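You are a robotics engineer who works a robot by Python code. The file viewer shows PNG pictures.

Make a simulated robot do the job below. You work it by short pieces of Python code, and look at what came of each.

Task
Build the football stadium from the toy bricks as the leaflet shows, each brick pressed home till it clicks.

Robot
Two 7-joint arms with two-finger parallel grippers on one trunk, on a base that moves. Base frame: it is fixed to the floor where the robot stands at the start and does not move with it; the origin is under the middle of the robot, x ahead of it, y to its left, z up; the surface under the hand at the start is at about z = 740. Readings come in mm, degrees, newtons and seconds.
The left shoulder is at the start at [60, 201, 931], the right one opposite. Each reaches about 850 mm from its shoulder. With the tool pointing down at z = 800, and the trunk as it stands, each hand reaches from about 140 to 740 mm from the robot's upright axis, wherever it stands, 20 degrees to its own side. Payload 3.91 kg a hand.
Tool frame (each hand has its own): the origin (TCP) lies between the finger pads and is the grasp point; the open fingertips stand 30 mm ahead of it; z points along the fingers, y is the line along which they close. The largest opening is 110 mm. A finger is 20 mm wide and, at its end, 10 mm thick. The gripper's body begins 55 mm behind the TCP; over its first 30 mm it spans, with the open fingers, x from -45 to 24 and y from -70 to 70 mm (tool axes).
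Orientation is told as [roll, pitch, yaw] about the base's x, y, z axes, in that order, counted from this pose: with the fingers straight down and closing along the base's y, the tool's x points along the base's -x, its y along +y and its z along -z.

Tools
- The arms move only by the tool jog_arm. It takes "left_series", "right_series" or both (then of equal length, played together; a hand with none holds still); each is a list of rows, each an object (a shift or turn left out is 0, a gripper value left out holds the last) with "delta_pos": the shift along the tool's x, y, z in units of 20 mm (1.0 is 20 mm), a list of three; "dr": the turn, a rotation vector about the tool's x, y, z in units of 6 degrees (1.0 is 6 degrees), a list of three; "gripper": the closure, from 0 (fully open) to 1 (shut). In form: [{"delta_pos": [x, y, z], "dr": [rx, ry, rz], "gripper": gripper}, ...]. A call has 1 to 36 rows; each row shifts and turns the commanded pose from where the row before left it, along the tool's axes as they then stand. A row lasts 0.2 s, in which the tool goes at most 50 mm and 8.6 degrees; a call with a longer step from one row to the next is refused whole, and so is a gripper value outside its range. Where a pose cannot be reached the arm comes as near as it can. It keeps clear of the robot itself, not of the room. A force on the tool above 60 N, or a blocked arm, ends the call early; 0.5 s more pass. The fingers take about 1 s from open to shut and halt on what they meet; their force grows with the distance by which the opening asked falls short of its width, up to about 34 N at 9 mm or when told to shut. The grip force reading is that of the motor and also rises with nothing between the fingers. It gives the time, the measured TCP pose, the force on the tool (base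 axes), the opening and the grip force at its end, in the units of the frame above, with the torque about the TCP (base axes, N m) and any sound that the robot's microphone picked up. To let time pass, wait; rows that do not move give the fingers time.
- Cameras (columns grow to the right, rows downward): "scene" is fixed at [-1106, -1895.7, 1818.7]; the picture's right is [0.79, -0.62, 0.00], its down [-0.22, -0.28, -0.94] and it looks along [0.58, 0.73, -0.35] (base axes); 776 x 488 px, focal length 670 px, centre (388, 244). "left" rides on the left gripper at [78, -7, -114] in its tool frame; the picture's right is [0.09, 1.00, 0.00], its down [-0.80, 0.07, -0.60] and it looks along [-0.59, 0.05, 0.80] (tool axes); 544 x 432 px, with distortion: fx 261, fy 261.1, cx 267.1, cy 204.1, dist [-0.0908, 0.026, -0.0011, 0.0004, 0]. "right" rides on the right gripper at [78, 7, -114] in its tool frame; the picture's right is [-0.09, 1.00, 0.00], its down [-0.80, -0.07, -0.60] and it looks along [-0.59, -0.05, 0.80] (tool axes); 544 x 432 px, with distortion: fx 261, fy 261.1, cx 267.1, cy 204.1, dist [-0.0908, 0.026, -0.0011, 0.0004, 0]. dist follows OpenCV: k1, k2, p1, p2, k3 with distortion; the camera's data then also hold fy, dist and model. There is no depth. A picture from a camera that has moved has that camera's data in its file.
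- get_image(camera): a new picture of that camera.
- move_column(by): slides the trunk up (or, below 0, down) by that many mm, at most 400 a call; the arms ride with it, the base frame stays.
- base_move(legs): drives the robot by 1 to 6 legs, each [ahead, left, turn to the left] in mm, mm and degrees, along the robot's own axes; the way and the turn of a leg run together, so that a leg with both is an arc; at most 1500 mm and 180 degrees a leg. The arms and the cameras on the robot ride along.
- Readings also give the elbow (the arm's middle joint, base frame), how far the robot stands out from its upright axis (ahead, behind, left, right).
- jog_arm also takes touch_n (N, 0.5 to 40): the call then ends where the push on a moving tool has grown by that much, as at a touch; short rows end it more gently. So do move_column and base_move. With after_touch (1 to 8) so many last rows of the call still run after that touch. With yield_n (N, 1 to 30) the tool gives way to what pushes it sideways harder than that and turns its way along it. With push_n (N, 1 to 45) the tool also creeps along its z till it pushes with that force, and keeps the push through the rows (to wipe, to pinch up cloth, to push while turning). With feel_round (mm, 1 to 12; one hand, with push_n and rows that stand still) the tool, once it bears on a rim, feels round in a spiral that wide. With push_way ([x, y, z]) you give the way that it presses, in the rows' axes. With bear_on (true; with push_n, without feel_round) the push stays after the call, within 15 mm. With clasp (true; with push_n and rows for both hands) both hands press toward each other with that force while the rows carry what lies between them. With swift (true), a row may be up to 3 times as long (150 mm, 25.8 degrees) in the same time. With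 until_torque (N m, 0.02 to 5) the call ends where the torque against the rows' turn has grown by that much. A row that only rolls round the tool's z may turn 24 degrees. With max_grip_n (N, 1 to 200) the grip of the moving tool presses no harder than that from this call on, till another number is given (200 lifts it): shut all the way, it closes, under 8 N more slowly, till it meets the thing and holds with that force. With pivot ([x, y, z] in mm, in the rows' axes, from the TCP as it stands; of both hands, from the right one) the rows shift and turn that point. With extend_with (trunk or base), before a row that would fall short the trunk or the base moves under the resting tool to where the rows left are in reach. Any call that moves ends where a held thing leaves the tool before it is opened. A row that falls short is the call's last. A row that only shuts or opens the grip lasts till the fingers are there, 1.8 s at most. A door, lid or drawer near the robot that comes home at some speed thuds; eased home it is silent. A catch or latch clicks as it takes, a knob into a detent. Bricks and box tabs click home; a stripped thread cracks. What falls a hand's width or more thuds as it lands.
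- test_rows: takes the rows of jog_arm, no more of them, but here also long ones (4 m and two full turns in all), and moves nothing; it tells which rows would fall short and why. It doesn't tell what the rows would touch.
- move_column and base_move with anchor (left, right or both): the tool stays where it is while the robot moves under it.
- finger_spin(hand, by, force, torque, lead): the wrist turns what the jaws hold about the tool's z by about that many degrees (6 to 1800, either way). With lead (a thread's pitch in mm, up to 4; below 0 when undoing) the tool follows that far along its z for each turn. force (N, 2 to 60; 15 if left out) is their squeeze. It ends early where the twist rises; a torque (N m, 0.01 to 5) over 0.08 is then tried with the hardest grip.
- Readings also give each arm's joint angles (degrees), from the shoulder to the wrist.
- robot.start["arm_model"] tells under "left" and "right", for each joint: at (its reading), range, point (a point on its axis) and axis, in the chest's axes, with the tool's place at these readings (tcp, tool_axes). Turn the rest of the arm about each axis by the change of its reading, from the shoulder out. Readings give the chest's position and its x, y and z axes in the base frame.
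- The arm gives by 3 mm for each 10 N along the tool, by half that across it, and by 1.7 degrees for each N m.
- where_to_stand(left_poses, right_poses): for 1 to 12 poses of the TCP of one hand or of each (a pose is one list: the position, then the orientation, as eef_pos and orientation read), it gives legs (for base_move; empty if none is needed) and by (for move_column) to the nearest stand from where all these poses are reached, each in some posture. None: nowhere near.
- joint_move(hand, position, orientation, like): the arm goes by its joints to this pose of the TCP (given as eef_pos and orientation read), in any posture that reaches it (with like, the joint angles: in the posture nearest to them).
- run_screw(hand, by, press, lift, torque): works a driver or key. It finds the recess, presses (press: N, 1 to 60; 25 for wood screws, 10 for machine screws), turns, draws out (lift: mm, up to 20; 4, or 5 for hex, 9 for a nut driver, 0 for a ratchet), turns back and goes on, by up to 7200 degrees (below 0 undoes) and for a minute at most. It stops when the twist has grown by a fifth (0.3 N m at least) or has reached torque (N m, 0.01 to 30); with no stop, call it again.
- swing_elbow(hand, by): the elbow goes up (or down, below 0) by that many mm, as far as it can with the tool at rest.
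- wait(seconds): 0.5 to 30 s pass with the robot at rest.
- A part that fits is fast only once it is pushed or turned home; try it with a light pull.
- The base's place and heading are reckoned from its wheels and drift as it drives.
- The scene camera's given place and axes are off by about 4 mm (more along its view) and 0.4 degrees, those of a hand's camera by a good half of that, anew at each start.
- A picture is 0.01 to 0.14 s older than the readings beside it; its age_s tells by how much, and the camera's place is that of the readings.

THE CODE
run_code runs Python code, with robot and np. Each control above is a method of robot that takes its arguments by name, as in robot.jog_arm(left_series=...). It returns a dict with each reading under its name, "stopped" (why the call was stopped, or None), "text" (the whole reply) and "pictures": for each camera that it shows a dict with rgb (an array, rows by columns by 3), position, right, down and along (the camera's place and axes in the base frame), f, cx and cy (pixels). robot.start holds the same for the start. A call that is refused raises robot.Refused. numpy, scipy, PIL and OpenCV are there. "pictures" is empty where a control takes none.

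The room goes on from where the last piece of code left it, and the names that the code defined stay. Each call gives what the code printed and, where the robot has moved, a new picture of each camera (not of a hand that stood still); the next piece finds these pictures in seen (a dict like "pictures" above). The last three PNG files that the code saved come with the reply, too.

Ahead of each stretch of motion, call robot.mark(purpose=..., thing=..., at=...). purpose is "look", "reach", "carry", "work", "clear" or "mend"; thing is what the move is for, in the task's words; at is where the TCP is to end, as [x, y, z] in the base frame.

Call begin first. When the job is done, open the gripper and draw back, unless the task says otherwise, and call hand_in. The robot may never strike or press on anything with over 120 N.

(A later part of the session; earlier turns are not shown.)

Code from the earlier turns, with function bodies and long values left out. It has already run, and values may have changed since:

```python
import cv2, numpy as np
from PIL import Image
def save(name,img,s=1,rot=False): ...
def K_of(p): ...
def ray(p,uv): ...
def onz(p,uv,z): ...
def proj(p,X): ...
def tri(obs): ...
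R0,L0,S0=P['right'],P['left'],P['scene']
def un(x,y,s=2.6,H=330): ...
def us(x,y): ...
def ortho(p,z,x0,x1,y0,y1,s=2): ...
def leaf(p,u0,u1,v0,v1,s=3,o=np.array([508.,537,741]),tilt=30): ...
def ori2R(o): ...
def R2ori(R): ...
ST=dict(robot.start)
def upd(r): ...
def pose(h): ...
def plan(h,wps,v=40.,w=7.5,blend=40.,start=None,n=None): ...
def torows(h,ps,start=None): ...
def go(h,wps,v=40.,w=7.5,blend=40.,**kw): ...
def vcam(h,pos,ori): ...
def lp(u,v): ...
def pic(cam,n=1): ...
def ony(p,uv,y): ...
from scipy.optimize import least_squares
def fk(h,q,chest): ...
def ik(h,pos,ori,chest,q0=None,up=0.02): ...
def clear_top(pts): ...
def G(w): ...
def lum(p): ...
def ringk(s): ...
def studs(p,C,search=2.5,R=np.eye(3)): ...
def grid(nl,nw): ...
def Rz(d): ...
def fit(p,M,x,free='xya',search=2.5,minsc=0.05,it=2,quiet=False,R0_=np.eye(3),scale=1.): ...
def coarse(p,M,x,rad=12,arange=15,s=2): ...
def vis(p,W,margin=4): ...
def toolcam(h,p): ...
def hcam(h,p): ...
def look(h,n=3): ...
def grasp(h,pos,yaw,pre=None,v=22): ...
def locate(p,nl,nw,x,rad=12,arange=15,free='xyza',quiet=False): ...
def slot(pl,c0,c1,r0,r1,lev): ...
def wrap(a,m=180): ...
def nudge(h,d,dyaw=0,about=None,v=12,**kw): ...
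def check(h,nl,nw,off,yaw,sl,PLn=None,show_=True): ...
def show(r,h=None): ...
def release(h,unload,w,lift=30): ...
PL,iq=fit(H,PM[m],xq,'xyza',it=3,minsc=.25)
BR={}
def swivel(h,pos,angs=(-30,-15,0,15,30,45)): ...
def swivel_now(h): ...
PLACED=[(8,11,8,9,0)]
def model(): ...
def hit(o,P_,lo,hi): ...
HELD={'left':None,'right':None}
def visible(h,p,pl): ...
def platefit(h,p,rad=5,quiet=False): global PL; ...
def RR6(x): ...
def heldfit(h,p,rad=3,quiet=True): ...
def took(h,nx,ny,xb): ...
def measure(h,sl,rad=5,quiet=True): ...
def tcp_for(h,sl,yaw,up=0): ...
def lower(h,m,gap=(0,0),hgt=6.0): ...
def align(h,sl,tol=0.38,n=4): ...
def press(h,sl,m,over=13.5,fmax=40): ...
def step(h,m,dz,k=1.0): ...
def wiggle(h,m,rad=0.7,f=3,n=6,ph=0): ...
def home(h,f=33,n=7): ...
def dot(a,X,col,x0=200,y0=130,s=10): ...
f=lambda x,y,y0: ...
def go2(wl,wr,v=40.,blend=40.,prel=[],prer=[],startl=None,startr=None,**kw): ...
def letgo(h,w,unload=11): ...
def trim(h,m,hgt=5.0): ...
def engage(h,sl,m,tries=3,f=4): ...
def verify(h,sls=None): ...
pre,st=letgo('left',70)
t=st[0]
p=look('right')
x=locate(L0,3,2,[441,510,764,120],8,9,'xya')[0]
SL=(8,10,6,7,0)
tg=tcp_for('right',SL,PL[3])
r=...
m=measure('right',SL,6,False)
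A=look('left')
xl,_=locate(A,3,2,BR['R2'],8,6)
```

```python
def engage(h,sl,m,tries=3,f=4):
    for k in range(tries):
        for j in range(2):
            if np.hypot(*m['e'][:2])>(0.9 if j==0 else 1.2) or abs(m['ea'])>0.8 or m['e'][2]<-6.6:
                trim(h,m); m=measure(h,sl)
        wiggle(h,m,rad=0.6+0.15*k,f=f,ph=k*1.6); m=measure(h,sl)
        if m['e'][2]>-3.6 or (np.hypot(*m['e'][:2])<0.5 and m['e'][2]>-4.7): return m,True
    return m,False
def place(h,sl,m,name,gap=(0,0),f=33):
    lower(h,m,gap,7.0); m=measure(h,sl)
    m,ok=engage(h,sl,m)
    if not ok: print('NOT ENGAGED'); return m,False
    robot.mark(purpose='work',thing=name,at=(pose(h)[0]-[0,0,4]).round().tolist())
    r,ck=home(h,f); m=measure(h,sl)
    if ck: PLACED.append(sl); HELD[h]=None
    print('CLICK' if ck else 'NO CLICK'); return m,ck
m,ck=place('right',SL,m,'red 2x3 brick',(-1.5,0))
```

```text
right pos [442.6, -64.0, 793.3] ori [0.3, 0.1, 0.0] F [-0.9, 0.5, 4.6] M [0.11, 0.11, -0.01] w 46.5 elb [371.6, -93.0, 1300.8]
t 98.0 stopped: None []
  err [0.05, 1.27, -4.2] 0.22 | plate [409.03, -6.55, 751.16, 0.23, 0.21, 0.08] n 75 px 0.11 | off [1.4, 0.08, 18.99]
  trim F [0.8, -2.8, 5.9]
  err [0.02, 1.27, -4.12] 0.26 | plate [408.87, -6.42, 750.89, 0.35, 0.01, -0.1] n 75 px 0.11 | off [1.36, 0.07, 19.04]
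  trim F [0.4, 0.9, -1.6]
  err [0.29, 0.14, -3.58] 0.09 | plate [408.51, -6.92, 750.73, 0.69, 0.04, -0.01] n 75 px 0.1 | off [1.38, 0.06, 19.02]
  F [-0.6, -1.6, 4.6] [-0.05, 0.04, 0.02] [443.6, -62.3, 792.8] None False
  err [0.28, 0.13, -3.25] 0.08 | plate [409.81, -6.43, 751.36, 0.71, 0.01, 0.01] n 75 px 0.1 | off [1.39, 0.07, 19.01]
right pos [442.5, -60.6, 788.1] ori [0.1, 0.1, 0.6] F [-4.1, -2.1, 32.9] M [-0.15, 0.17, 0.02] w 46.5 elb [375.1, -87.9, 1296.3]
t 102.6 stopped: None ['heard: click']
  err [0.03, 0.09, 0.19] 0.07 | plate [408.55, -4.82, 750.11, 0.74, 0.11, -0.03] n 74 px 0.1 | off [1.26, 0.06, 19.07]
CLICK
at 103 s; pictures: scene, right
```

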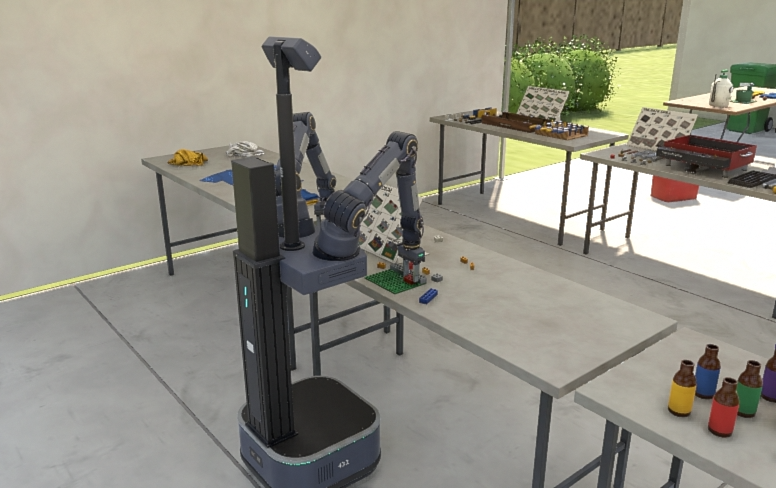

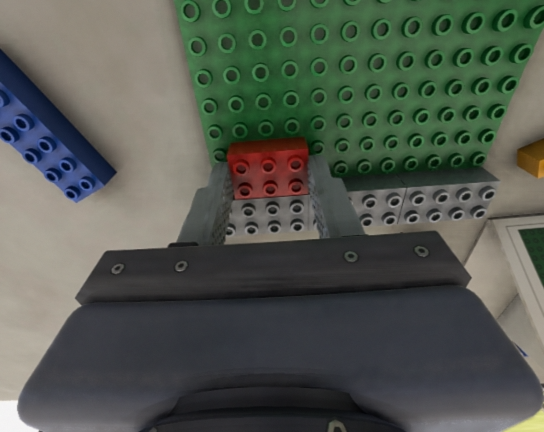

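```python
Z={'delta_pos':[0,0,0]}
def graspy(h,x,yaw,dz=16.5): return torows(h,plan(h,[(np.r_[x[:2],x[2]+dz],[0,0,yaw])],22))
def both(a,b,**kw):
    n=max(len(a),len(b)); r=upd(robot.jog_arm(left_series=a+[Z]*(n-len(a)),right_series=b+[Z]*(n-len(b)),**kw)); show(r); return r
def leave(h,w,wps,v=40,blend=25,up=48):
    pre,st=letgo(h,w); return pre+torows(h,plan(h,[(st[0]+[0,0,up],st[1])]+wps,v,blend=blend,start=st),st)
robot.mark(purpose='reach',thing='red 2x3 brick and blue 2x6 brick',at=[435,513,779])
b=leave('right',64,[([410,-195,845],[0,0,22],G(56)),([405,-206,822],[0,0,23.8])])
a=graspy('left',xl,xl[3]-90)+[{'gripper':1.0}]+[Z]*3
r=both(a,b)
assert 44<r['left_width']<49
took('left',2,3,xl)
B=look('right'); xr,_=locate(B,6,2,[405,-206,764,23.8],7,6)
```

```text
left pos [435.5, 508.4, 780.8] ori [-0.1, 0.1, 39.2] F [-0.5, 0.1, -0.3] M [-0.01, -0.01, -0.01] w 46.1 elb [314.7, 464.6, 1271.7]
right pos [405.9, -207.7, 822.4] ori [-0.1, -0.2, 23.8] F [0.5, 0.6, -0.1] M [0.01, -0.01, 0.0] w 56.4 elb [346.8, -220.7, 1331.6]
t 106.0 stopped: None []
fit [436.39, 509.36, 764.58, 39.37, 0.0, -0.0] n 6 / 6 med px 0.05 max 0.09 sc 0.48
in tool [-1.3  0.2 16.2] yaw 0.17
fit [407.5, -208.66, 763.09, 23.75, 0.0, 0.0] n 12 / 12 med px 0.06 max 0.11 sc 0.45
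at 106 s; pictures: scene, right, left
```

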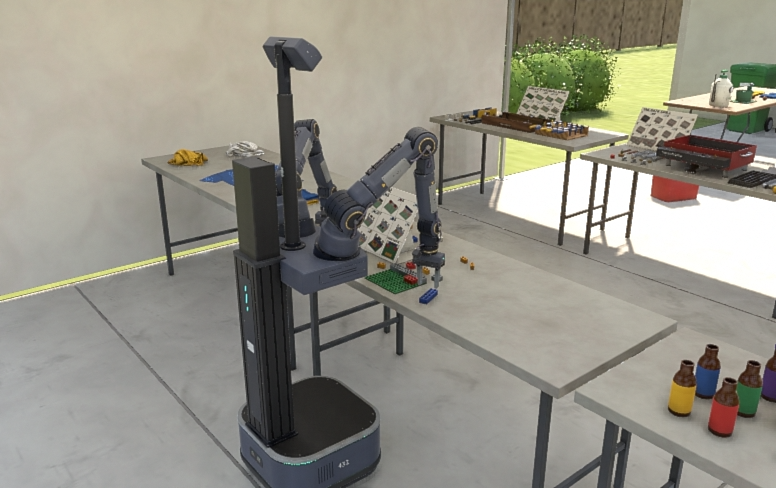

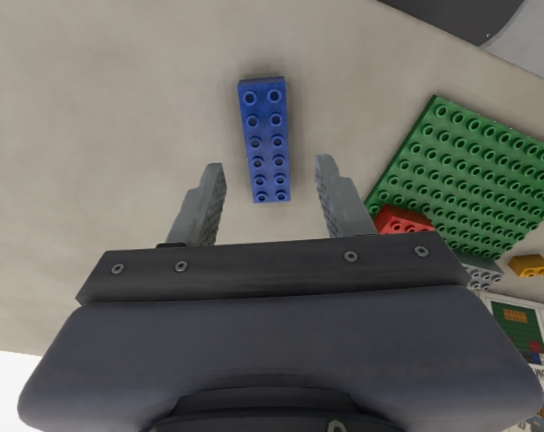

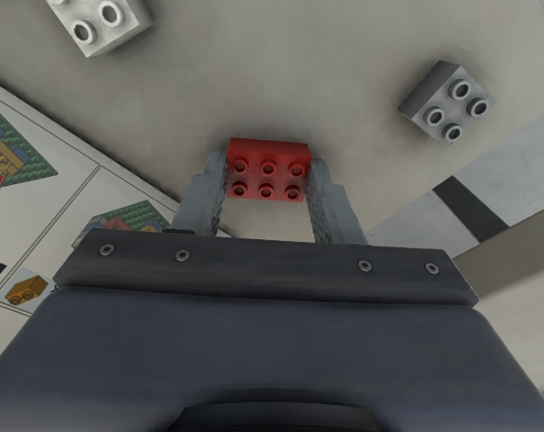

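```python
for n,x in {'GY3':[338,551,764,0],'W1':[427,393,764,-20]}.items():
    try: BR[n]=locate(A,2,2,x,9,24,'xya')[0][:4]
    except RuntimeError: print(n,'no fit')
SL=(1,3,6,7,0); tg=tcp_for('left',SL,PL[3]); print(tg)
robot.mark(purpose='carry',thing='red 2x3 brick',at=tg.round().tolist())
a=torows('left',plan('left',[([433,500,845],[0,0,37]),(tg+[-3,25,58],[0,0,PL[3]]),(tg+[-2,0,29],[0,0,PL[3]])],45,blend=30))
b=graspy('right',xr,xr[3],17.5)+[{'gripper':1.0}]
r=both(a,b); assert 28<r['right_width']<33
took('right',6,2,xr)
m=measure('left',SL,7,False)
def place(h,sl,m,name,gap=(0,0),f=33):
    lower(h,m,gap,8.0); m=measure(h,sl)
    m,ok=engage(h,sl,m)
    if not ok: print('NOT ENGAGED'); return m,False
    robot.mark(purpose='work',thing=name,at=(pose(h)[0]-[0,0,4]).round().tolist())
    r,ck=home(h,f); m=measure(h,sl)
    if ck: PLACED.append(sl); HELD[h]=None
    print('CLICK' if ck else 'NO CLICK'); return m,ck
m,ck=place('left',SL,m,'red 2x3 brick',(-1.5,0))
```

```text
fit [338.57, 550.75, 764.0, 12.22, 0.0, 0.0] n 4 / 4 med px 0.21 max 0.21 sc 0.61
fit failed [-1 -1 -1 -1]
W1 no fit
[438.5  51.4 785.5]
left pos [435.5, 54.5, 810.6] ori [0.4, 0.0, 0.6] F [-0.3, 0.7, -0.8] M [0.0, -0.03, 0.0] w 46.1 elb [350.9, 146.4, 1303.5]
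right pos [406.9, -208.0, 780.5] ori [0.1, 0.1, 23.7] F [0.6, 0.7, 0.7] M [0.02, 0.0, 0.01] w 30.7 elb [370.4, -214.8, 1300.0]
t 109.8 stopped: None []
fit [407.4, -207.66, 763.15, 23.94, -0.0, 0.0] n 12 / 12 med px 0.08 max 0.19 sc 0.57
in tool [-0.6  0.1 17.4] yaw 0.24
fit [408.8, -6.04, 751.93, 0.41, -0.07, 0.03] n 73 / 73 med px 0.12 max 0.36 sc 0.63
  err [3.44, -4.88, -23.28] -0.33 | plate [408.8, -6.04, 751.93, 0.41, -0.07, 0.03] n 73 px 0.12 | off [-1.39, 0.24, 16.28]
left pos [438.3, 50.1, 794.6] ori [0.1, -0.1, 0.2] F [0.2, 0.8, -0.4] M [0.02, -0.01, 0.01] w 46.1 elb [356.4, 138.4, 1288.4]
t 110.7 stopped: None []
  err [1.16, 0.49, -8.24] 0.06 | plate [409.33, -5.27, 751.15, 0.36, -0.29, 0.05] n 70 px 0.13 | off [-1.41, 0.24, 16.32]
  trim F [-0.2, -0.2, -0.8]
  err [-0.19, 0.24, -6.39] 0.02 | plate [409.63, -7.3, 751.16, 0.34, -0.26, 0.11] n 69 px 0.13 | off [-1.39, 0.24, 16.26]
  F [-0.5, 0.5, 5.3] [0.01, 0.0, 0.04] [440.5, 48.7, 789.0] None False
  err [-0.13, -0.03, -3.06] 0.01 | plate [410.23, -7.14, 750.73, 0.31, -0.2, 0.05] n 65 px 0.14 | off [-1.37, 0.24, 16.24]
left pos [440.6, 49.2, 786.3] ori [0.1, -0.2, 0.3] F [-3.8, 3.5, 32.2] M [-0.05, 0.09, 0.04] w 46.1 elb [357.2, 136.2, 1281.5]
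t 114.9 stopped: None ['heard: click']
  err [-0.22, -0.1, 0.33] -0.09 | plate [410.39, -6.73, 751.25, 0.41, -0.0, 0.14] n 61 px 0.13 | off [-1.42, 0.28, 16.27]
CLICK
at 115 s; pictures: scene, right, left
```

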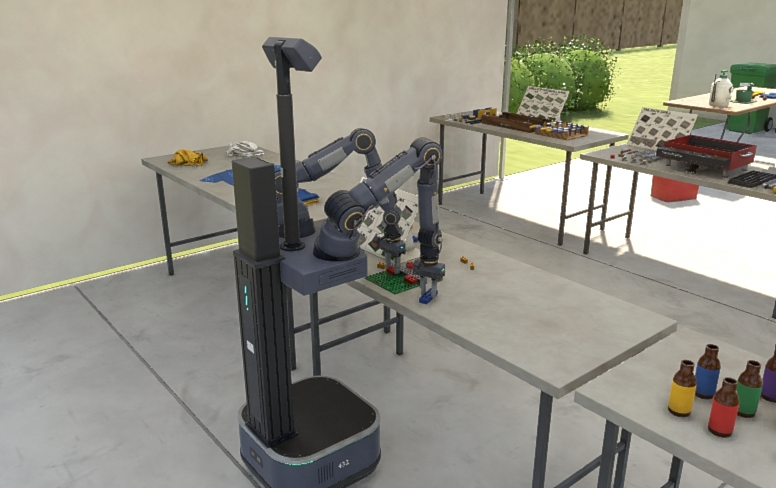

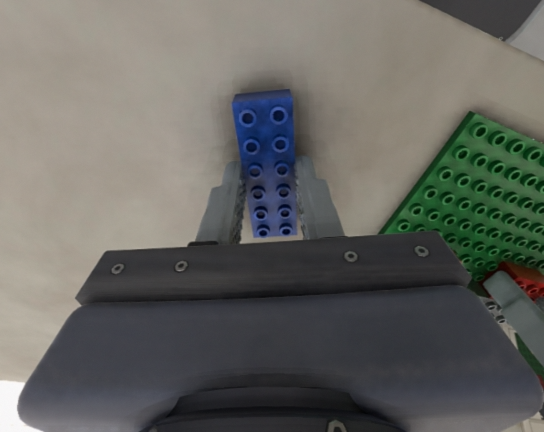

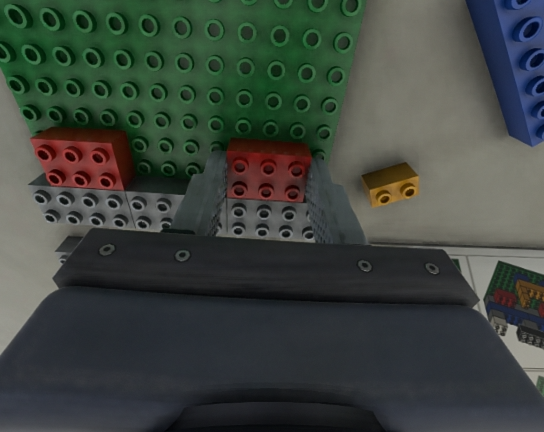

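```python
SL=(6,11,8,9,1); tg=tcp_for('right',SL,PL[3]+90); print(tg)
robot.mark(purpose='carry',thing='blue 2x6 brick',at=tg.round().tolist())
a=leave('left',64,[([400,130,850],[0,0,-60],G(56)),([366,180,848],[0,0,-125]),([364,183,822],[0,0,-134])])
print(robot.test_rows(left_series=a)['text'])
b=[Z]*6+torows('right',plan('right',[([410,-200,855],[0,0,32]),(tg+[-3,-10,50],[0,0,PL[3]+88]),(tg+[0,0,14],[0,0,PL[3]+90])],40,blend=30))
r=both(a,b)
m=measure('right',SL,7,False)
A=look('left'); xl,_=locate(A,6,2,[364,183,764,46],8,6)
```

```text
[474.8 -54.9 807. ]
every row is in reach
left pos [364.3, 181.8, 821.0] ori [-0.2, 0.0, -133.9] F [-0.1, -1.1, 0.0] M [0.01, 0.01, 0.01] w 56.5 elb [362.9, 286.4, 1322.0]
right pos [474.6, -51.9, 821.7] ori [0.1, -0.2, 90.0] F [-0.2, 0.0, -0.4] M [0.03, 0.03, -0.01] w 30.7 elb [372.7, -156.4, 1306.6]
t 120.7 stopped: None []
fit [409.18, -7.17, 751.42, 0.42, 0.23, -0.01] n 52 / 52 med px 0.1 max 0.49 sc 0.48
  err [-1.02, -3.66, -14.73] 0.22 | plate [409.18, -7.17, 751.42, 0.42, 0.23, -0.01] n 52 px 0.1 | off [-0.56, 0.06, 17.31]
fit [364.03, 183.0, 763.32, 46.98, 0.0, 0.0] n 12 / 12 med px 0.06 max 0.15 sc 0.41
at 121 s; pictures: scene, right, left
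```

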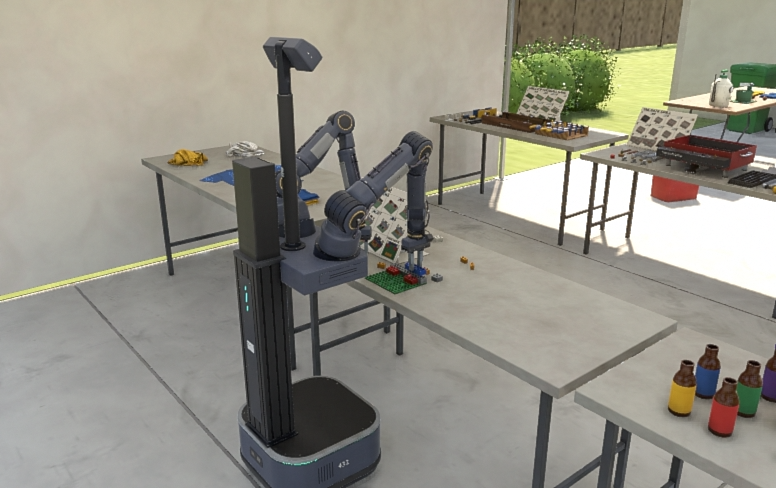

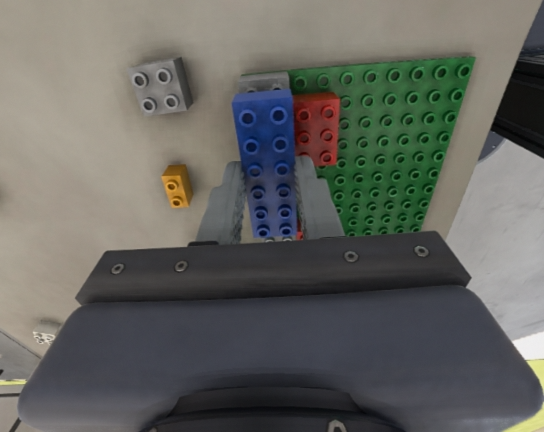

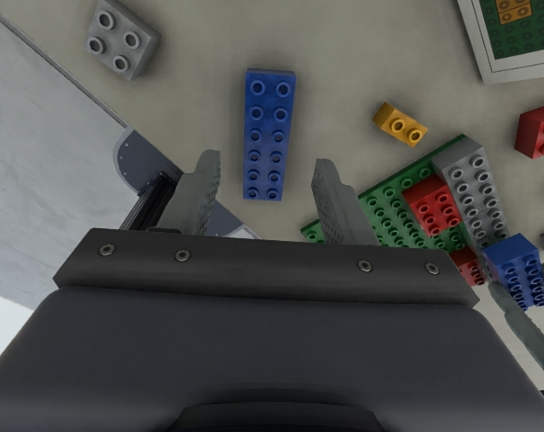

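```python
def place(h,sl,m,name,gap=(0,0),f=33,hgt=None):
    if hgt is None: hgt=8.0 if m['e'][2]<-18 else 6.3
    lower(h,m,gap,hgt); m=measure(h,sl)
    m,ok=engage(h,sl,m)
    if not ok: print('NOT ENGAGED'); return m,False
    robot.mark(purpose='work',thing=name,at=(pose(h)[0]-[0,0,4]).round().tolist())
    r,ck=home(h,f); m=measure(h,sl)
    if ck: PLACED.append(sl); HELD[h]=None
    print('CLICK' if ck else 'NO CLICK'); return m,ck
m,ck=place('right',SL,m,'blue 2x6 brick',f=36)
```

```text
right pos [473.4, -57.7, 813.9] ori [0.2, -0.1, 90.6] F [0.0, -1.1, -0.3] M [-0.02, 0.03, -0.02] w 30.7 elb [381.2, -156.0, 1298.3]
t 121.3 stopped: None []
  err [-0.82, 1.04, -7.05] -0.29 | plate [407.97, -8.5, 751.22, 0.49, 0.09, 0.02] n 45 px 0.1 | off [-0.58, 0.07, 17.32]
  trim F [0.0, 0.0, -0.4]
  err [0.21, 1.22, -4.46] -0.24 | plate [408.87, -7.73, 750.69, 0.54, 0.03, 0.02] n 45 px 0.07 | off [-0.61, 0.06, 17.39]
  trim F [-0.1, 0.0, 0.1]
  err [0.1, 0.28, -4.72] 0.23 | plate [409.14, -7.67, 750.58, 0.61, 0.16, -0.11] n 45 px 0.09 | off [-0.57, 0.06, 17.32]
  F [0.4, -0.8, 5.6] [-0.04, 0.0, 0.0] [473.3, -55.5, 810.6] None False
  err [-0.15, 0.04, -3.47] 0.08 | plate [408.72, -7.29, 751.33, 0.45, 0.11, -0.09] n 45 px 0.09 | off [-0.6, 0.06, 17.39]
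right pos [473.3, -56.2, 808.0] ori [0.2, 0.1, 90.2] F [-4.9, -3.3, 34.9] M [-0.11, 0.23, 0.04] w 30.7 elb [383.7, -156.5, 1292.4]
t 126.1 stopped: None ['heard: click']
  err [-0.22, 0.12, -0.04] 0.06 | plate [408.52, -7.95, 752.35, 0.43, 0.08, 0.1] n 45 px 0.09 | off [-0.63, 0.07, 17.38]
CLICK
at 126 s; pictures: scene, right
```

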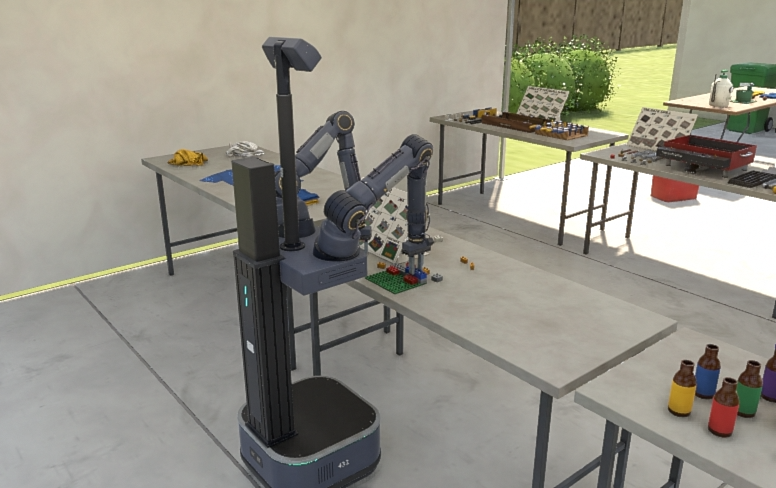

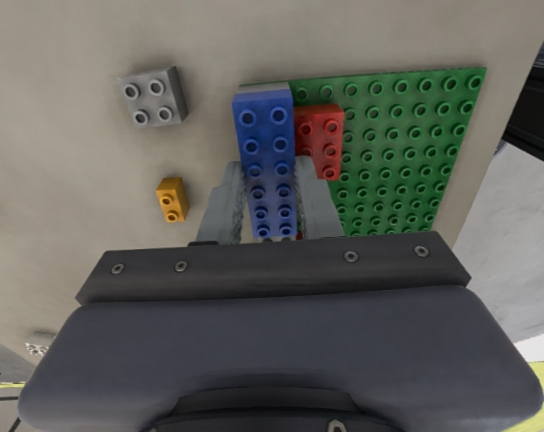

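```python
x=locate(m['p'],2,2,[541,-103,764,92],8,9,'xya')[0]; BR['GY1']=x[:4]
try: BR['GY2']=locate(A,2,2,[337,291,764,0],9,24,'xya')[0][:4]
except RuntimeError: print('no fit')
robot.mark(purpose='reach',thing='blue 2x6 brick and grey 2x2 brick',at=[364,183,781])
b=leave('right',52,[([x[0]-3,x[1],850],[0,0,x[3]],G(46)),([x[0],x[1],822],[0,0,x[3]])],up=42)
a=graspy('left',xl,xl[3]-180,17.5)+[{'gripper':1.0}]+[Z]*3
r=both(a,b); assert 28<r['left_width']<33
took('left',6,2,xl)
B=look('right'); xr,_=locate(B,2,2,x,6,6)
```

```text
fit [543.55, -102.25, 764.0, 91.86, 0.0, 0.0] n 4 / 4 med px 0.11 max 0.14 sc 0.58
fit [337.27, 290.83, 764.0, 11.37, 0.0, 0.0] n 3 / 4 med px 0.07 max 0.07 sc 0.59
left pos [364.9, 183.1, 781.9] ori [0.0, -0.1, -132.9] F [0.3, -1.1, 3.7] M [0.03, -0.03, 0.0] w 30.5 elb [381.6, 255.1, 1289.3]
right pos [544.0, -101.9, 817.9] ori [-0.2, 0.1, 92.0] F [-0.2, 0.0, 0.1] M [0.0, 0.02, 0.0] w 46.4 elb [384.7, -205.6, 1276.4]
t 128.9 stopped: None []
fit [364.96, 182.74, 763.42, -133.03, 0.0, -0.0] n 12 / 12 med px 0.09 max 0.14 sc 0.5
in tool [-0.2  0.3 18.5] yaw -0.13
fit [543.47, -102.22, 764.55, 91.95, 0.0, 0.0] n 4 / 4 med px 0.04 max 0.05 sc 0.47
at 129 s; pictures: scene, right, left
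```

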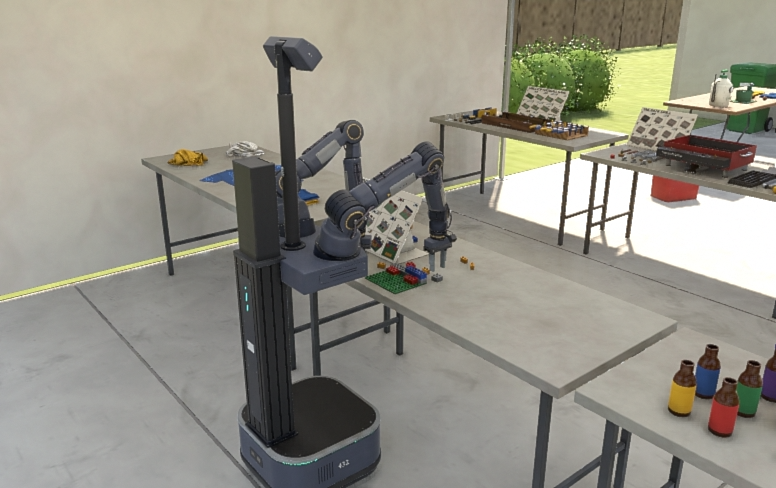

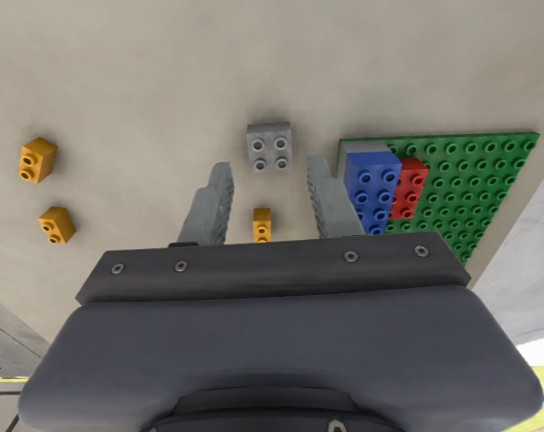

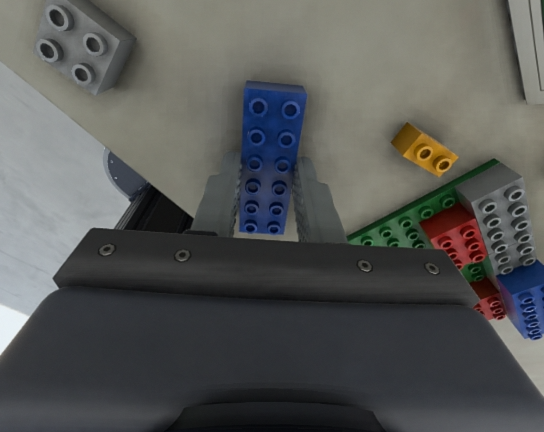

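```python
SL=(0,5,8,9,1); tg=tcp_for('left',SL,PL[3]-90); print(tg)
robot.mark(purpose='carry',thing='blue 2x6 brick',at=tg.round().tolist())
a=torows('left',plan('left',[([370,176,860],[0,0,-128]),(tg+[-4,14,55],[0,0,PL[3]-91]),(tg+[0,3,29],[0,0,PL[3]-90])],40,blend=28))
b=graspy('right',xr,xr[3],17)+[{'gripper':1.0}]
r=both(a,b); assert 28<r['right_width']<33
took('right',2,2,xr)
m=measure('left',SL,7,False)
m,ck=place('left',SL,m,'blue 2x6 brick',(0,1.5),f=36)
```

```text
[471.9  40.7 809.2]
left pos [470.5, 44.6, 838.4] ori [0.4, 0.1, -90.0] F [-0.1, 0.1, -0.6] M [-0.01, 0.0, 0.01] w 30.5 elb [380.2, 213.3, 1292.2]
right pos [545.6, -101.6, 781.9] ori [0.0, -0.3, 92.0] F [0.6, -0.7, 1.9] M [0.02, 0.02, -0.02] w 30.3 elb [400.3, -199.4, 1248.5]
t 132.0 stopped: None []
fit [545.53, -102.15, 764.27, 91.91, -0.0, -0.0] n 4 / 4 med px 0.09 max 0.12 sc 0.47
in tool [ 0.6  0.1 17.6] yaw -0.09
fit [409.25, -6.94, 752.22, 0.33, -0.13, -0.0] n 46 / 46 med px 0.06 max 0.17 sc 0.57
  err [1.88, -3.16, -29.47] 0.43 | plate [409.25, -6.94, 752.22, 0.33, -0.13, -0.0] n 46 px 0.06 | off [-0.04, 0.28, 18.42]
left pos [473.6, 42.7, 814.8] ori [0.3, 0.2, -89.6] F [-0.4, -0.4, -0.9] M [0.0, 0.0, 0.04] w 30.5 elb [387.2, 201.1, 1274.7]
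t 133.0 stopped: None []
  err [0.37, -1.69, -8.15] -0.09 | plate [410.61, -7.13, 749.91, 0.2, -0.06, 0.11] n 43 px 0.08 | off [-0.08, 0.28, 18.51]
  trim F [0.5, 0.8, 1.0]
  err [-0.84, 0.1, -5.29] -0.09 | plate [408.91, -7.21, 749.82, 0.2, -0.07, 0.1] n 45 px 0.07 | off [-0.06, 0.29, 18.47]
  F [-1.4, 0.8, 3.9] [-0.03, 0.01, 0.0] [472.5, 42.0, 812.1] None False
  err [-0.3, -0.2, -3.87] 0.0 | plate [408.83, -6.38, 751.62, 0.19, -0.08, 0.15] n 45 px 0.07 | off [-0.05, 0.29, 18.45]
left pos [472.5, 40.2, 808.6] ori [0.2, 0.2, -89.7] F [-5.6, 4.6, 34.5] M [0.08, 0.2, -0.12] w 30.5 elb [383.8, 201.3, 1267.7]
t 137.2 stopped: None ['heard: click']
  err [-0.37, -0.46, -0.7] 0.0 | plate [408.69, -8.18, 751.75, 0.19, -0.16, 0.14] n 45 px 0.07 | off [0.15, 0.28, 18.04]
CLICK
at 137 s; pictures: scene, right, left
```

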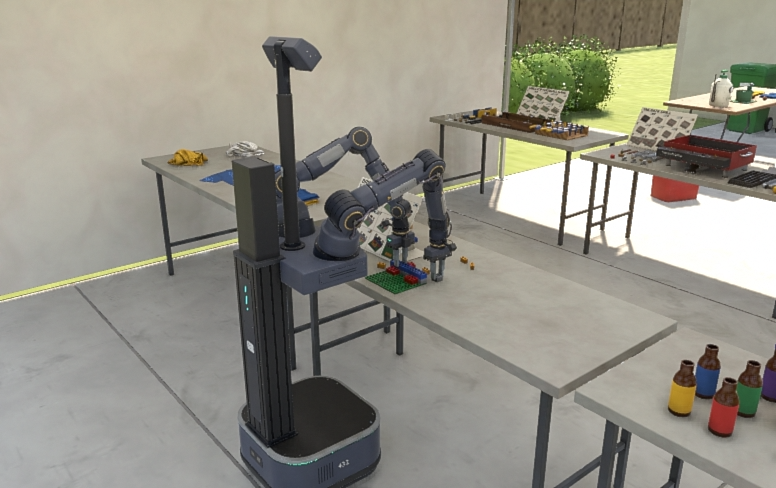

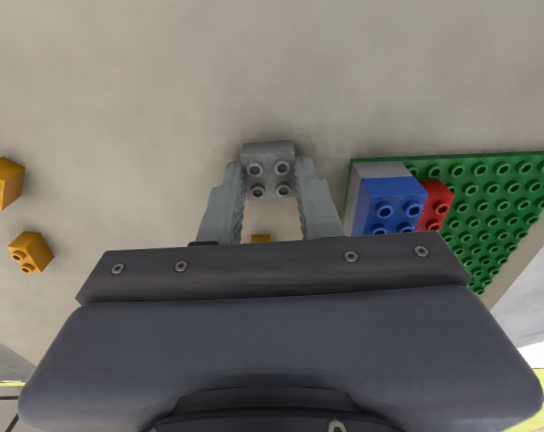

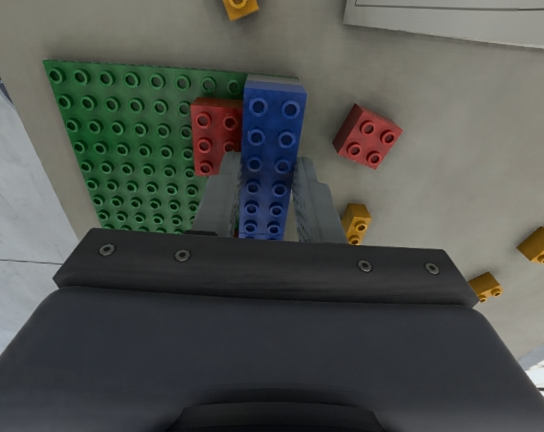

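```python
SL=(10,11,8,9,2); tg=tcp_for('right',SL,PL[3]+90); print(tg)
robot.mark(purpose='carry',thing='grey 2x2 brick',at=tg.round().tolist())
x=BR['GY2']
a=leave('left',54,[([x[0]+8,x[1]-15,860],[0,0,x[3]-90],G(52)),([x[0],x[1],822],[0,0,x[3]-90])],up=42)
b=[Z]*3+torows('right',plan('right',[([545,-101,872],[0,0,91.5]),(tg+[0,0,44],[0,0,PL[3]+90]),(tg+[0,0,14],[0,0,PL[3]+90])],30,blend=22))
r=both(a,b)
A=look('left'); xl,_=locate(A,2,2,x,8,9)
m=measure('right',SL,7,False)
m,ck=place('right',SL,m,'grey 2x2 brick',f=28)
```

```text
[473.  -87.3 827. ]
left pos [336.2, 292.8, 819.4] ori [-0.2, 0.1, -78.3] F [0.3, -0.3, 0.7] M [0.03, 0.0, 0.0] w 52.5 elb [354.9, 263.1, 1335.6]
right pos [473.4, -85.0, 842.7] ori [0.0, 0.0, 90.2] F [-0.6, 0.2, -1.3] M [-0.03, 0.02, -0.05] w 30.3 elb [362.0, -187.4, 1321.7]
t 141.2 stopped: None []
fit [335.51, 292.57, 764.78, 11.4, 0.0, 0.0] n 4 / 4 med px 0.09 max 0.11 sc 0.45
fit [409.36, -7.55, 750.37, 0.45, 0.07, 0.05] n 44 / 45 med px 0.09 max 0.22 sc 0.44
  err [0.69, -1.43, -17.1] 0.25 | plate [409.36, -7.55, 750.37, 0.45, 0.07, 0.05] n 44 px 0.09 | off [0.56, 0.07, 17.78]
right pos [473.7, -86.8, 831.7] ori [0.0, 0.0, 90.2] F [-0.1, 0.3, 0.0] M [0.02, 0.03, 0.0] w 30.3 elb [368.6, -186.6, 1315.9]
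t 142.1 stopped: None []
  err [0.51, 0.65, -5.71] 0.35 | plate [409.42, -7.41, 750.88, 0.49, 0.05, 0.05] n 42 px 0.09 | off [0.63, 0.07, 17.64]
  F [-0.5, -2.3, 6.2] [-0.09, 0.05, 0.0] [474.5, -86.9, 829.7] None False
  err [0.05, 0.35, -3.63] -0.1 | plate [409.54, -8.29, 751.13, 0.66, 0.01, 0.22] n 40 px 0.08 | off [0.66, 0.09, 17.61]
right pos [473.5, -86.7, 826.4] ori [-0.1, 0.0, 90.6] F [-2.3, -2.3, 27.3] M [0.03, 0.2, -0.01] w 30.3 elb [370.2, -186.5, 1309.7]
t 145.5 stopped: None ['heard: click']
  err [-0.09, 0.43, -0.36] 0.04 | plate [408.6, -7.57, 751.19, 0.53, 0.14, 0.16] n 40 px 0.07 | off [0.65, 0.05, 17.61]
CLICK
at 146 s; pictures: scene, right, left
```

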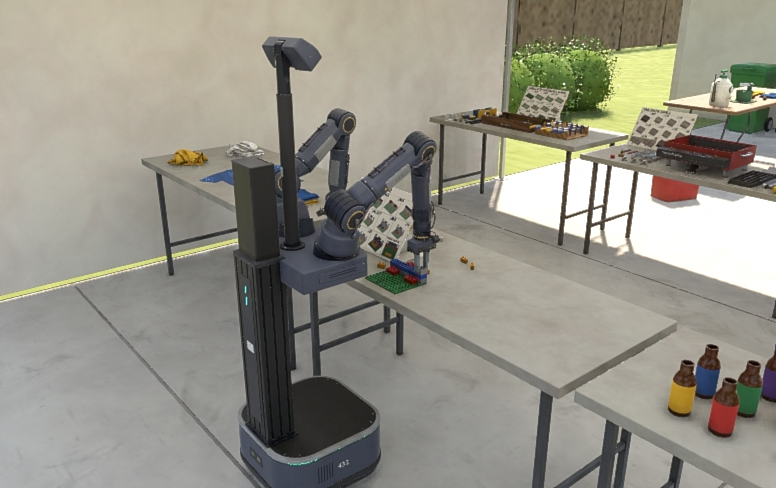

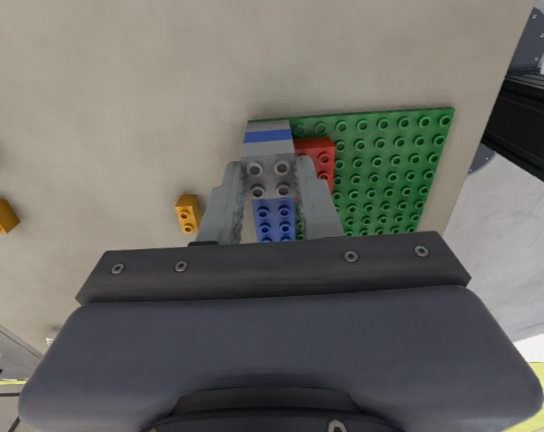

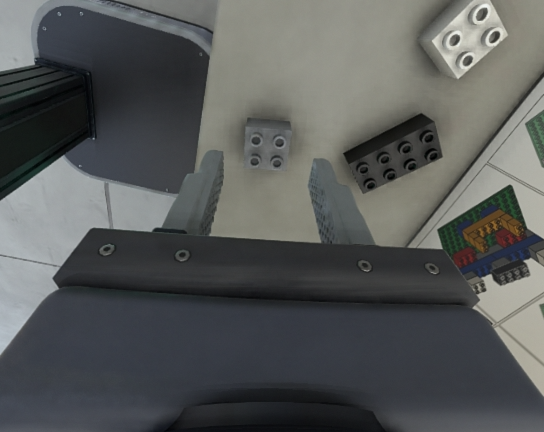

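```python
for n,(nl,nw,x) in {'K':(4,2,[427,309,764,45]),'W1':(2,2,[427,392,764,-20])}.items():
    try: BR[n]=locate(A,nl,nw,x,8,15,'xya')[0][:4]
    except RuntimeError: print(n,'no fit')
robot.mark(purpose='reach',thing='grey 2x2 brick',at=[335,292,782])
b=leave('right',52,[([550,-230,900],[0,0,90])],up=45)
a=graspy('left',xl,xl[3]-90,17)+[{'gripper':1.0}]+[Z]*3
r=both(a,b); assert 28<r['left_width']<33
took('left',2,2,xl)
p=verify('right',PLACED)
SL=(5,6,8,9,2); tg=tcp_for('left',SL,PL[3]-90); print(tg)
robot.mark(purpose='carry',thing='grey 2x2 brick',at=tg.round().tolist())
r=go('left',[([345,275,862],[0,0,-80]),(tg+[-5,18,48],[0,0,PL[3]-90]),(tg+[0,0,14],[0,0,PL[3]-90])],45,blend=28)
m=measure('left',SL,7,False)
m,ck=place('left',SL,m,'grey 2x2 brick',f=28)
```

```text
fit [429.47, 312.5, 764.0, 48.43, 0.0, 0.0] n 8 / 8 med px 0.06 max 0.1 sc 0.86
fit [427.86, 395.08, 764.0, -22.74, 0.0, 0.0] n 3 / 4 med px 0.06 max 0.1 sc 0.59
left pos [334.9, 290.6, 783.9] ori [0.1, -0.2, -78.8] F [-0.5, -0.7, 1.0] M [-0.04, 0.01, 0.0] w 30.4 elb [381.2, 215.3, 1285.8]
right pos [551.8, -230.9, 903.0] ori [0.1, -0.1, 90.2] F [-0.3, -0.1, 0.5] M [0.02, 0.0, 0.0] w 52.6 elb [329.1, -282.1, 1320.2]
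t 149.5 stopped: None []
fit [335.46, 289.47, 764.28, -78.61, 0.0, -0.0] n 4 / 4 med px 0.08 max 0.12 sc 0.52
in tool [-1.1  0.3 19.6] yaw 0.19
fit [410.27, -9.26, 752.08, 0.69, 0.0, 0.0] n 14 / 14 med px 0.1 max 0.24 sc 0.3
(8, 11, 8, 9, 0) hidden
(4, 7, 8, 9, 0) hidden
(0, 3, 8, 9, 0) hidden
(8, 10, 6, 7, 0) hidden
(1, 3, 6, 7, 0) hidden
(6, 11, 8, 9, 1) hidden
(0, 5, 8, 9, 1) hidden
(10, 11, 8, 9, 2) hidden
[474.   -7.4 829.3]
left pos [475.9, -8.2, 839.6] ori [0.0, 0.1, -89.2] F [-0.6, -0.4, -0.6] M [-0.02, -0.03, 0.01] w 30.4 elb [378.4, 183.6, 1277.2]
t 152.6 stopped: None []
fit [410.7, -8.0, 750.27, 0.38, -0.0, 0.15] n 74 / 74 med px 0.12 max 0.47 sc 0.54
  err [-1.3, 1.59, -12.19] -0.46 | plate [410.7, -8.0, 750.27, 0.38, -0.0, 0.15] n 74 px 0.12 | off [-1.12, 0.25, 19.7]
left pos [473.0, -5.1, 834.2] ori [-0.1, 0.1, -89.6] F [0.0, -1.3, -0.3] M [-0.02, 0.02, 0.01] w 30.4 elb [382.0, 180.7, 1272.7]
t 153.2 stopped: None []
  err [0.67, -0.99, -7.89] 0.01 | plate [409.71, -7.66, 749.17, 0.48, -0.06, 0.18] n 78 px 0.12 | off [-1.15, 0.27, 19.74]
  trim F [-1.0, -0.9, -0.3]
  err [-0.46, 0.57, -4.86] 0.01 | plate [409.57, -7.71, 749.5, 0.46, -0.05, 0.2] n 76 px 0.11 | off [-1.09, 0.27, 19.66]
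  F [1.3, -0.2, 4.0] [-0.02, -0.07, -0.03] [474.2, -6.1, 831.6] None False
  err [-0.13, -0.18, -3.59] -0.08 | plate [410.21, -7.64, 750.96, 0.38, -0.08, 0.13] n 77 px 0.12 | off [-1.04, 0.26, 19.59]
left pos [473.8, -5.9, 827.8] ori [0.1, 0.0, -89.7] F [-2.5, 3.4, 26.3] M [0.03, 0.09, -0.01] w 30.4 elb [381.3, 177.7, 1268.5]
t 157.4 stopped: None ['heard: click']
  err [-0.14, -0.14, -0.3] -0.03 | plate [409.86, -7.37, 750.38, 0.28, -0.01, 0.16] n 77 px 0.11 | off [-1.09, 0.26, 19.7]
CLICK
at 157 s; pictures: scene, right, left
```

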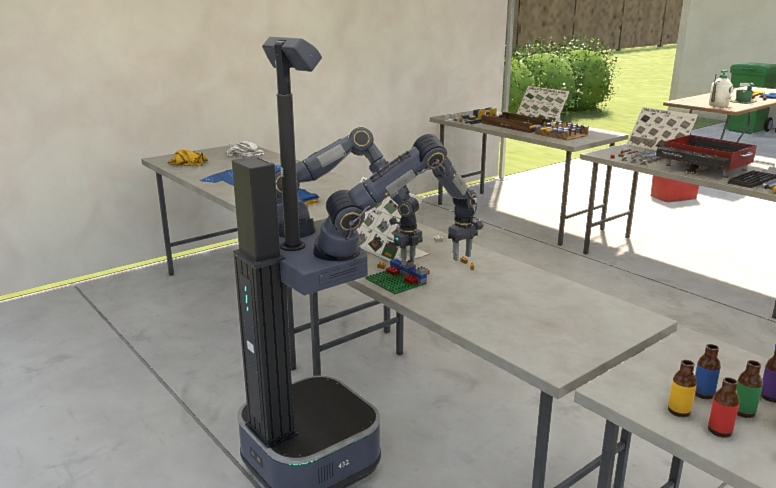

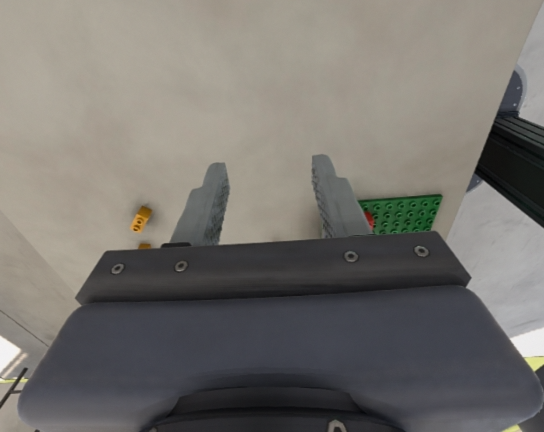

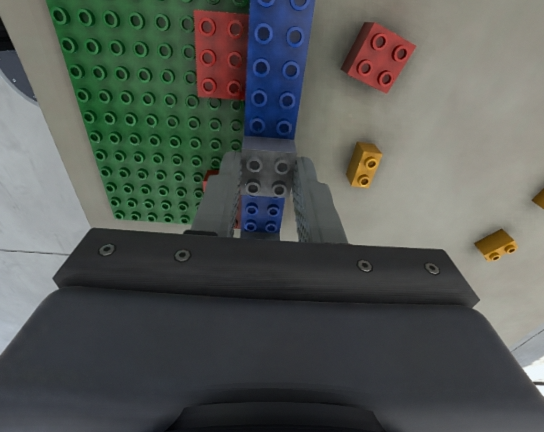

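```python
def fetch(h,name,nl,nw,x,yaw,nx,ny,wopen,via,wrel=52,dz=17,up=42,v=45):
    robot.mark(purpose='reach',thing=name,at=[round(x[0]),round(x[1]),781])
    t=pose(h)[0]; d=t[:2]-x[:2]; d=d/np.linalg.norm(d)*15
    rows=leave(h,wrel,via+[([x[0]+d[0],x[1]+d[1],858],[0,0,yaw],G(wopen)),([x[0],x[1],822],[0,0,yaw])],v=v,up=up)
    r=upd(robot.jog_arm(**{h+'_series':rows})); show(r,h)
    return take(h,nl,nw,x,yaw,nx,ny,dz)
def take(h,nl,nw,x,yaw,nx,ny,dz=17):
    A=look(h); xl,_=locate(A,nl,nw,np.r_[x[:2],764,x[3]],8,9)
    assert abs(xl[2]-764)<3.5
    r=grasp(h,np.r_[xl[:2],xl[2]+dz],yaw+xl[3]-x[3]); assert ny*16-4<r[h+'_width']<ny*16+1
    took(h,nx,ny,xl); return A
x=BR['GY3']; A=fetch('left','grey 2x2 brick',2,2,x,x[3]-90,2,2,52,[])
SL=(0,1,8,9,2); tg=tcp_for('left',SL,PL[3]-90); print(tg)
robot.mark(purpose='carry',thing='grey 2x2 brick',at=tg.round().tolist())
r=go('left',[([343,535,860],[0,0,-79]),(tg+[-5,18,48],[0,0,PL[3]-90]),(tg+[0,0,14],[0,0,PL[3]-90])],45,blend=28)
m=measure('left',SL,7,False)
m,ck=place('left',SL,m,'grey 2x2 brick',f=28)
```

```text
left pos [337.6, 550.7, 824.3] ori [-0.2, -0.2, -77.9] F [-0.4, 0.1, 0.0] M [0.01, -0.04, 0.0] w 52.3 elb [207.2, 518.2, 1311.9]
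t 162.3 stopped: None []
fit [339.8, 550.27, 764.3, 12.31, 0.0, 0.0] n 4 / 4 med px 0.06 max 0.08 sc 0.51
left pos [339.1, 549.0, 781.0] ori [-0.2, 0.0, -77.5] F [-0.7, -0.5, 0.2] M [0.04, 0.03, 0.01] w 30.3 elb [229.9, 525.6, 1277.5]
t 164.3 stopped: None []
fit [338.94, 550.52, 763.91, -77.1, 0.0, -0.0] n 4 / 4 med px 0.12 max 0.18 sc 0.53
in tool [ 1.5  0.2 17.1] yaw 0.4
[473.2  71.4 825.1]
left pos [474.8, 74.4, 836.6] ori [-0.1, 0.5, -89.5] F [0.2, 0.4, 0.7] M [0.02, -0.06, 0.01] w 30.3 elb [381.5, 229.8, 1296.1]
t 168.5 stopped: None []
fit [409.86, -6.13, 751.33, 0.4, 0.11, 0.47] n 40 / 41 med px 0.09 max 0.22 sc 0.57
  err [-1.38, -2.17, -7.33] -0.08 | plate [409.86, -6.13, 751.33, 0.4, 0.11, 0.47] n 40 px 0.09 | off [1.63, 0.21, 20.71]
left pos [472.7, 70.5, 834.6] ori [-0.1, 0.6, -89.5] F [0.7, 0.0, 0.4] M [-0.01, 0.02, 0.01] w 30.3 elb [379.8, 228.8, 1294.4]
t 169.1 stopped: None []
  err [-0.4, -0.09, -5.8] -0.05 | plate [408.87, -7.88, 750.86, 0.41, 0.03, 0.28] n 40 px 0.08 | off [1.67, 0.21, 20.63]
  F [-0.5, -1.3, 2.8] [0.05, -0.02, 0.0] [471.9, 72.1, 833.1] None False
  err [0.08, 0.3, -4.95] -0.08 | plate [408.67, -5.8, 750.05, 0.29, -0.06, 0.11] n 41 px 0.06 | off [1.62, 0.22, 20.72]
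  F [0.3, 0.8, 3.9] [0.08, 0.06, 0.0] [472.0, 72.0, 833.2] None False
  err [-0.18, 0.61, -5.12] 0.4 | plate [408.65, -5.7, 749.85, 0.27, 0.07, 0.1] n 41 px 0.07 | off [1.64, 0.21, 20.67]
  F [1.8, 1.1, 5.0] [0.15, -0.03, 0.01] [472.4, 71.6, 832.4] None False
  err [-0.12, -0.92, -4.24] -0.13 | plate [408.86, -7.27, 750.22, 0.12, 0.04, 0.16] n 40 px 0.07 | off [1.76, 0.21, 20.47]
NOT ENGAGED
at 175 s; pictures: scene, left
```

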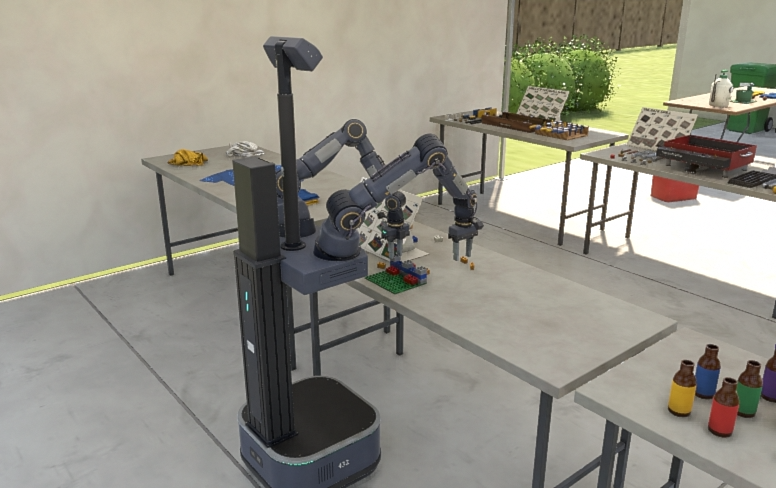

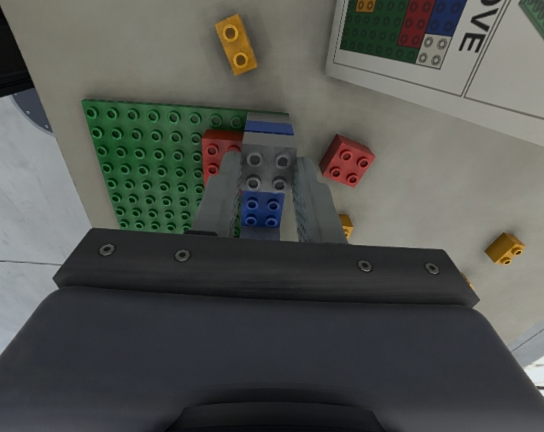

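```python
p=look('left',6); t,R=pose('left'); xh,ih=heldfit('left',p,quiet=False)
x6,i6=fit(p,grid(2,2),xh,'xyzaij',it=3); print(R.T@(x6[:3]-t),ST['left_orientation'])
def overlay(p,xs,nx,ny,box=(220,130,100,80),s=12,gain=1.6):
    x0,y0,w,hh=box
    a=np.array(Image.fromarray(p['rgb'][y0:y0+hh,x0:x0+w]).resize((w*s,hh*s),Image.BICUBIC)).astype(float); a=np.clip(a*gain,0,255).astype(np.uint8)
    for x,col in xs:
        ex,ey=nx*8-.1,ny*8-.1; Q=[]
        for z in (-4.4,-23.6):
            for u in np.linspace(-1,1,9):
                if z>-10: Q+=[[u*ex,ey,z],[u*ex,-ey,z],[ex,u*ey,z]]
                Q+=[[-ex,u*ey,z]]
        for c_ in grid(nx,ny): Q+=[c_+[3*np.cos(g),3*np.sin(g),0] for g in np.arange(0,6.28,.8)]
        for u,v in proj(p,np.array(Q)@RR6(x).T+x[:3]): cv2.circle(a,(int((u-x0+.5)*s),int((v-y0+.5)*s)),2,col,-1)
    return a
save('a.png',overlay(p,[(xh,(255,0,0)),(x6,(0,255,0))],2,2),1,True)
```

```text
fit [472.71, 73.54, 811.94, -89.76, 0.5, -0.5] n 4 / 4 med px 0.22 max 0.4 sc 0.46
fit [472.78, 72.98, 810.88, -90.01, -1.92, 0.69] n 4 / 4 med px 0.11 max 0.12 sc 0.46
[ 1.2  0.3 21.5] [0.3, 0.5, -89.7]
at 175 s; pictures: a.png
```

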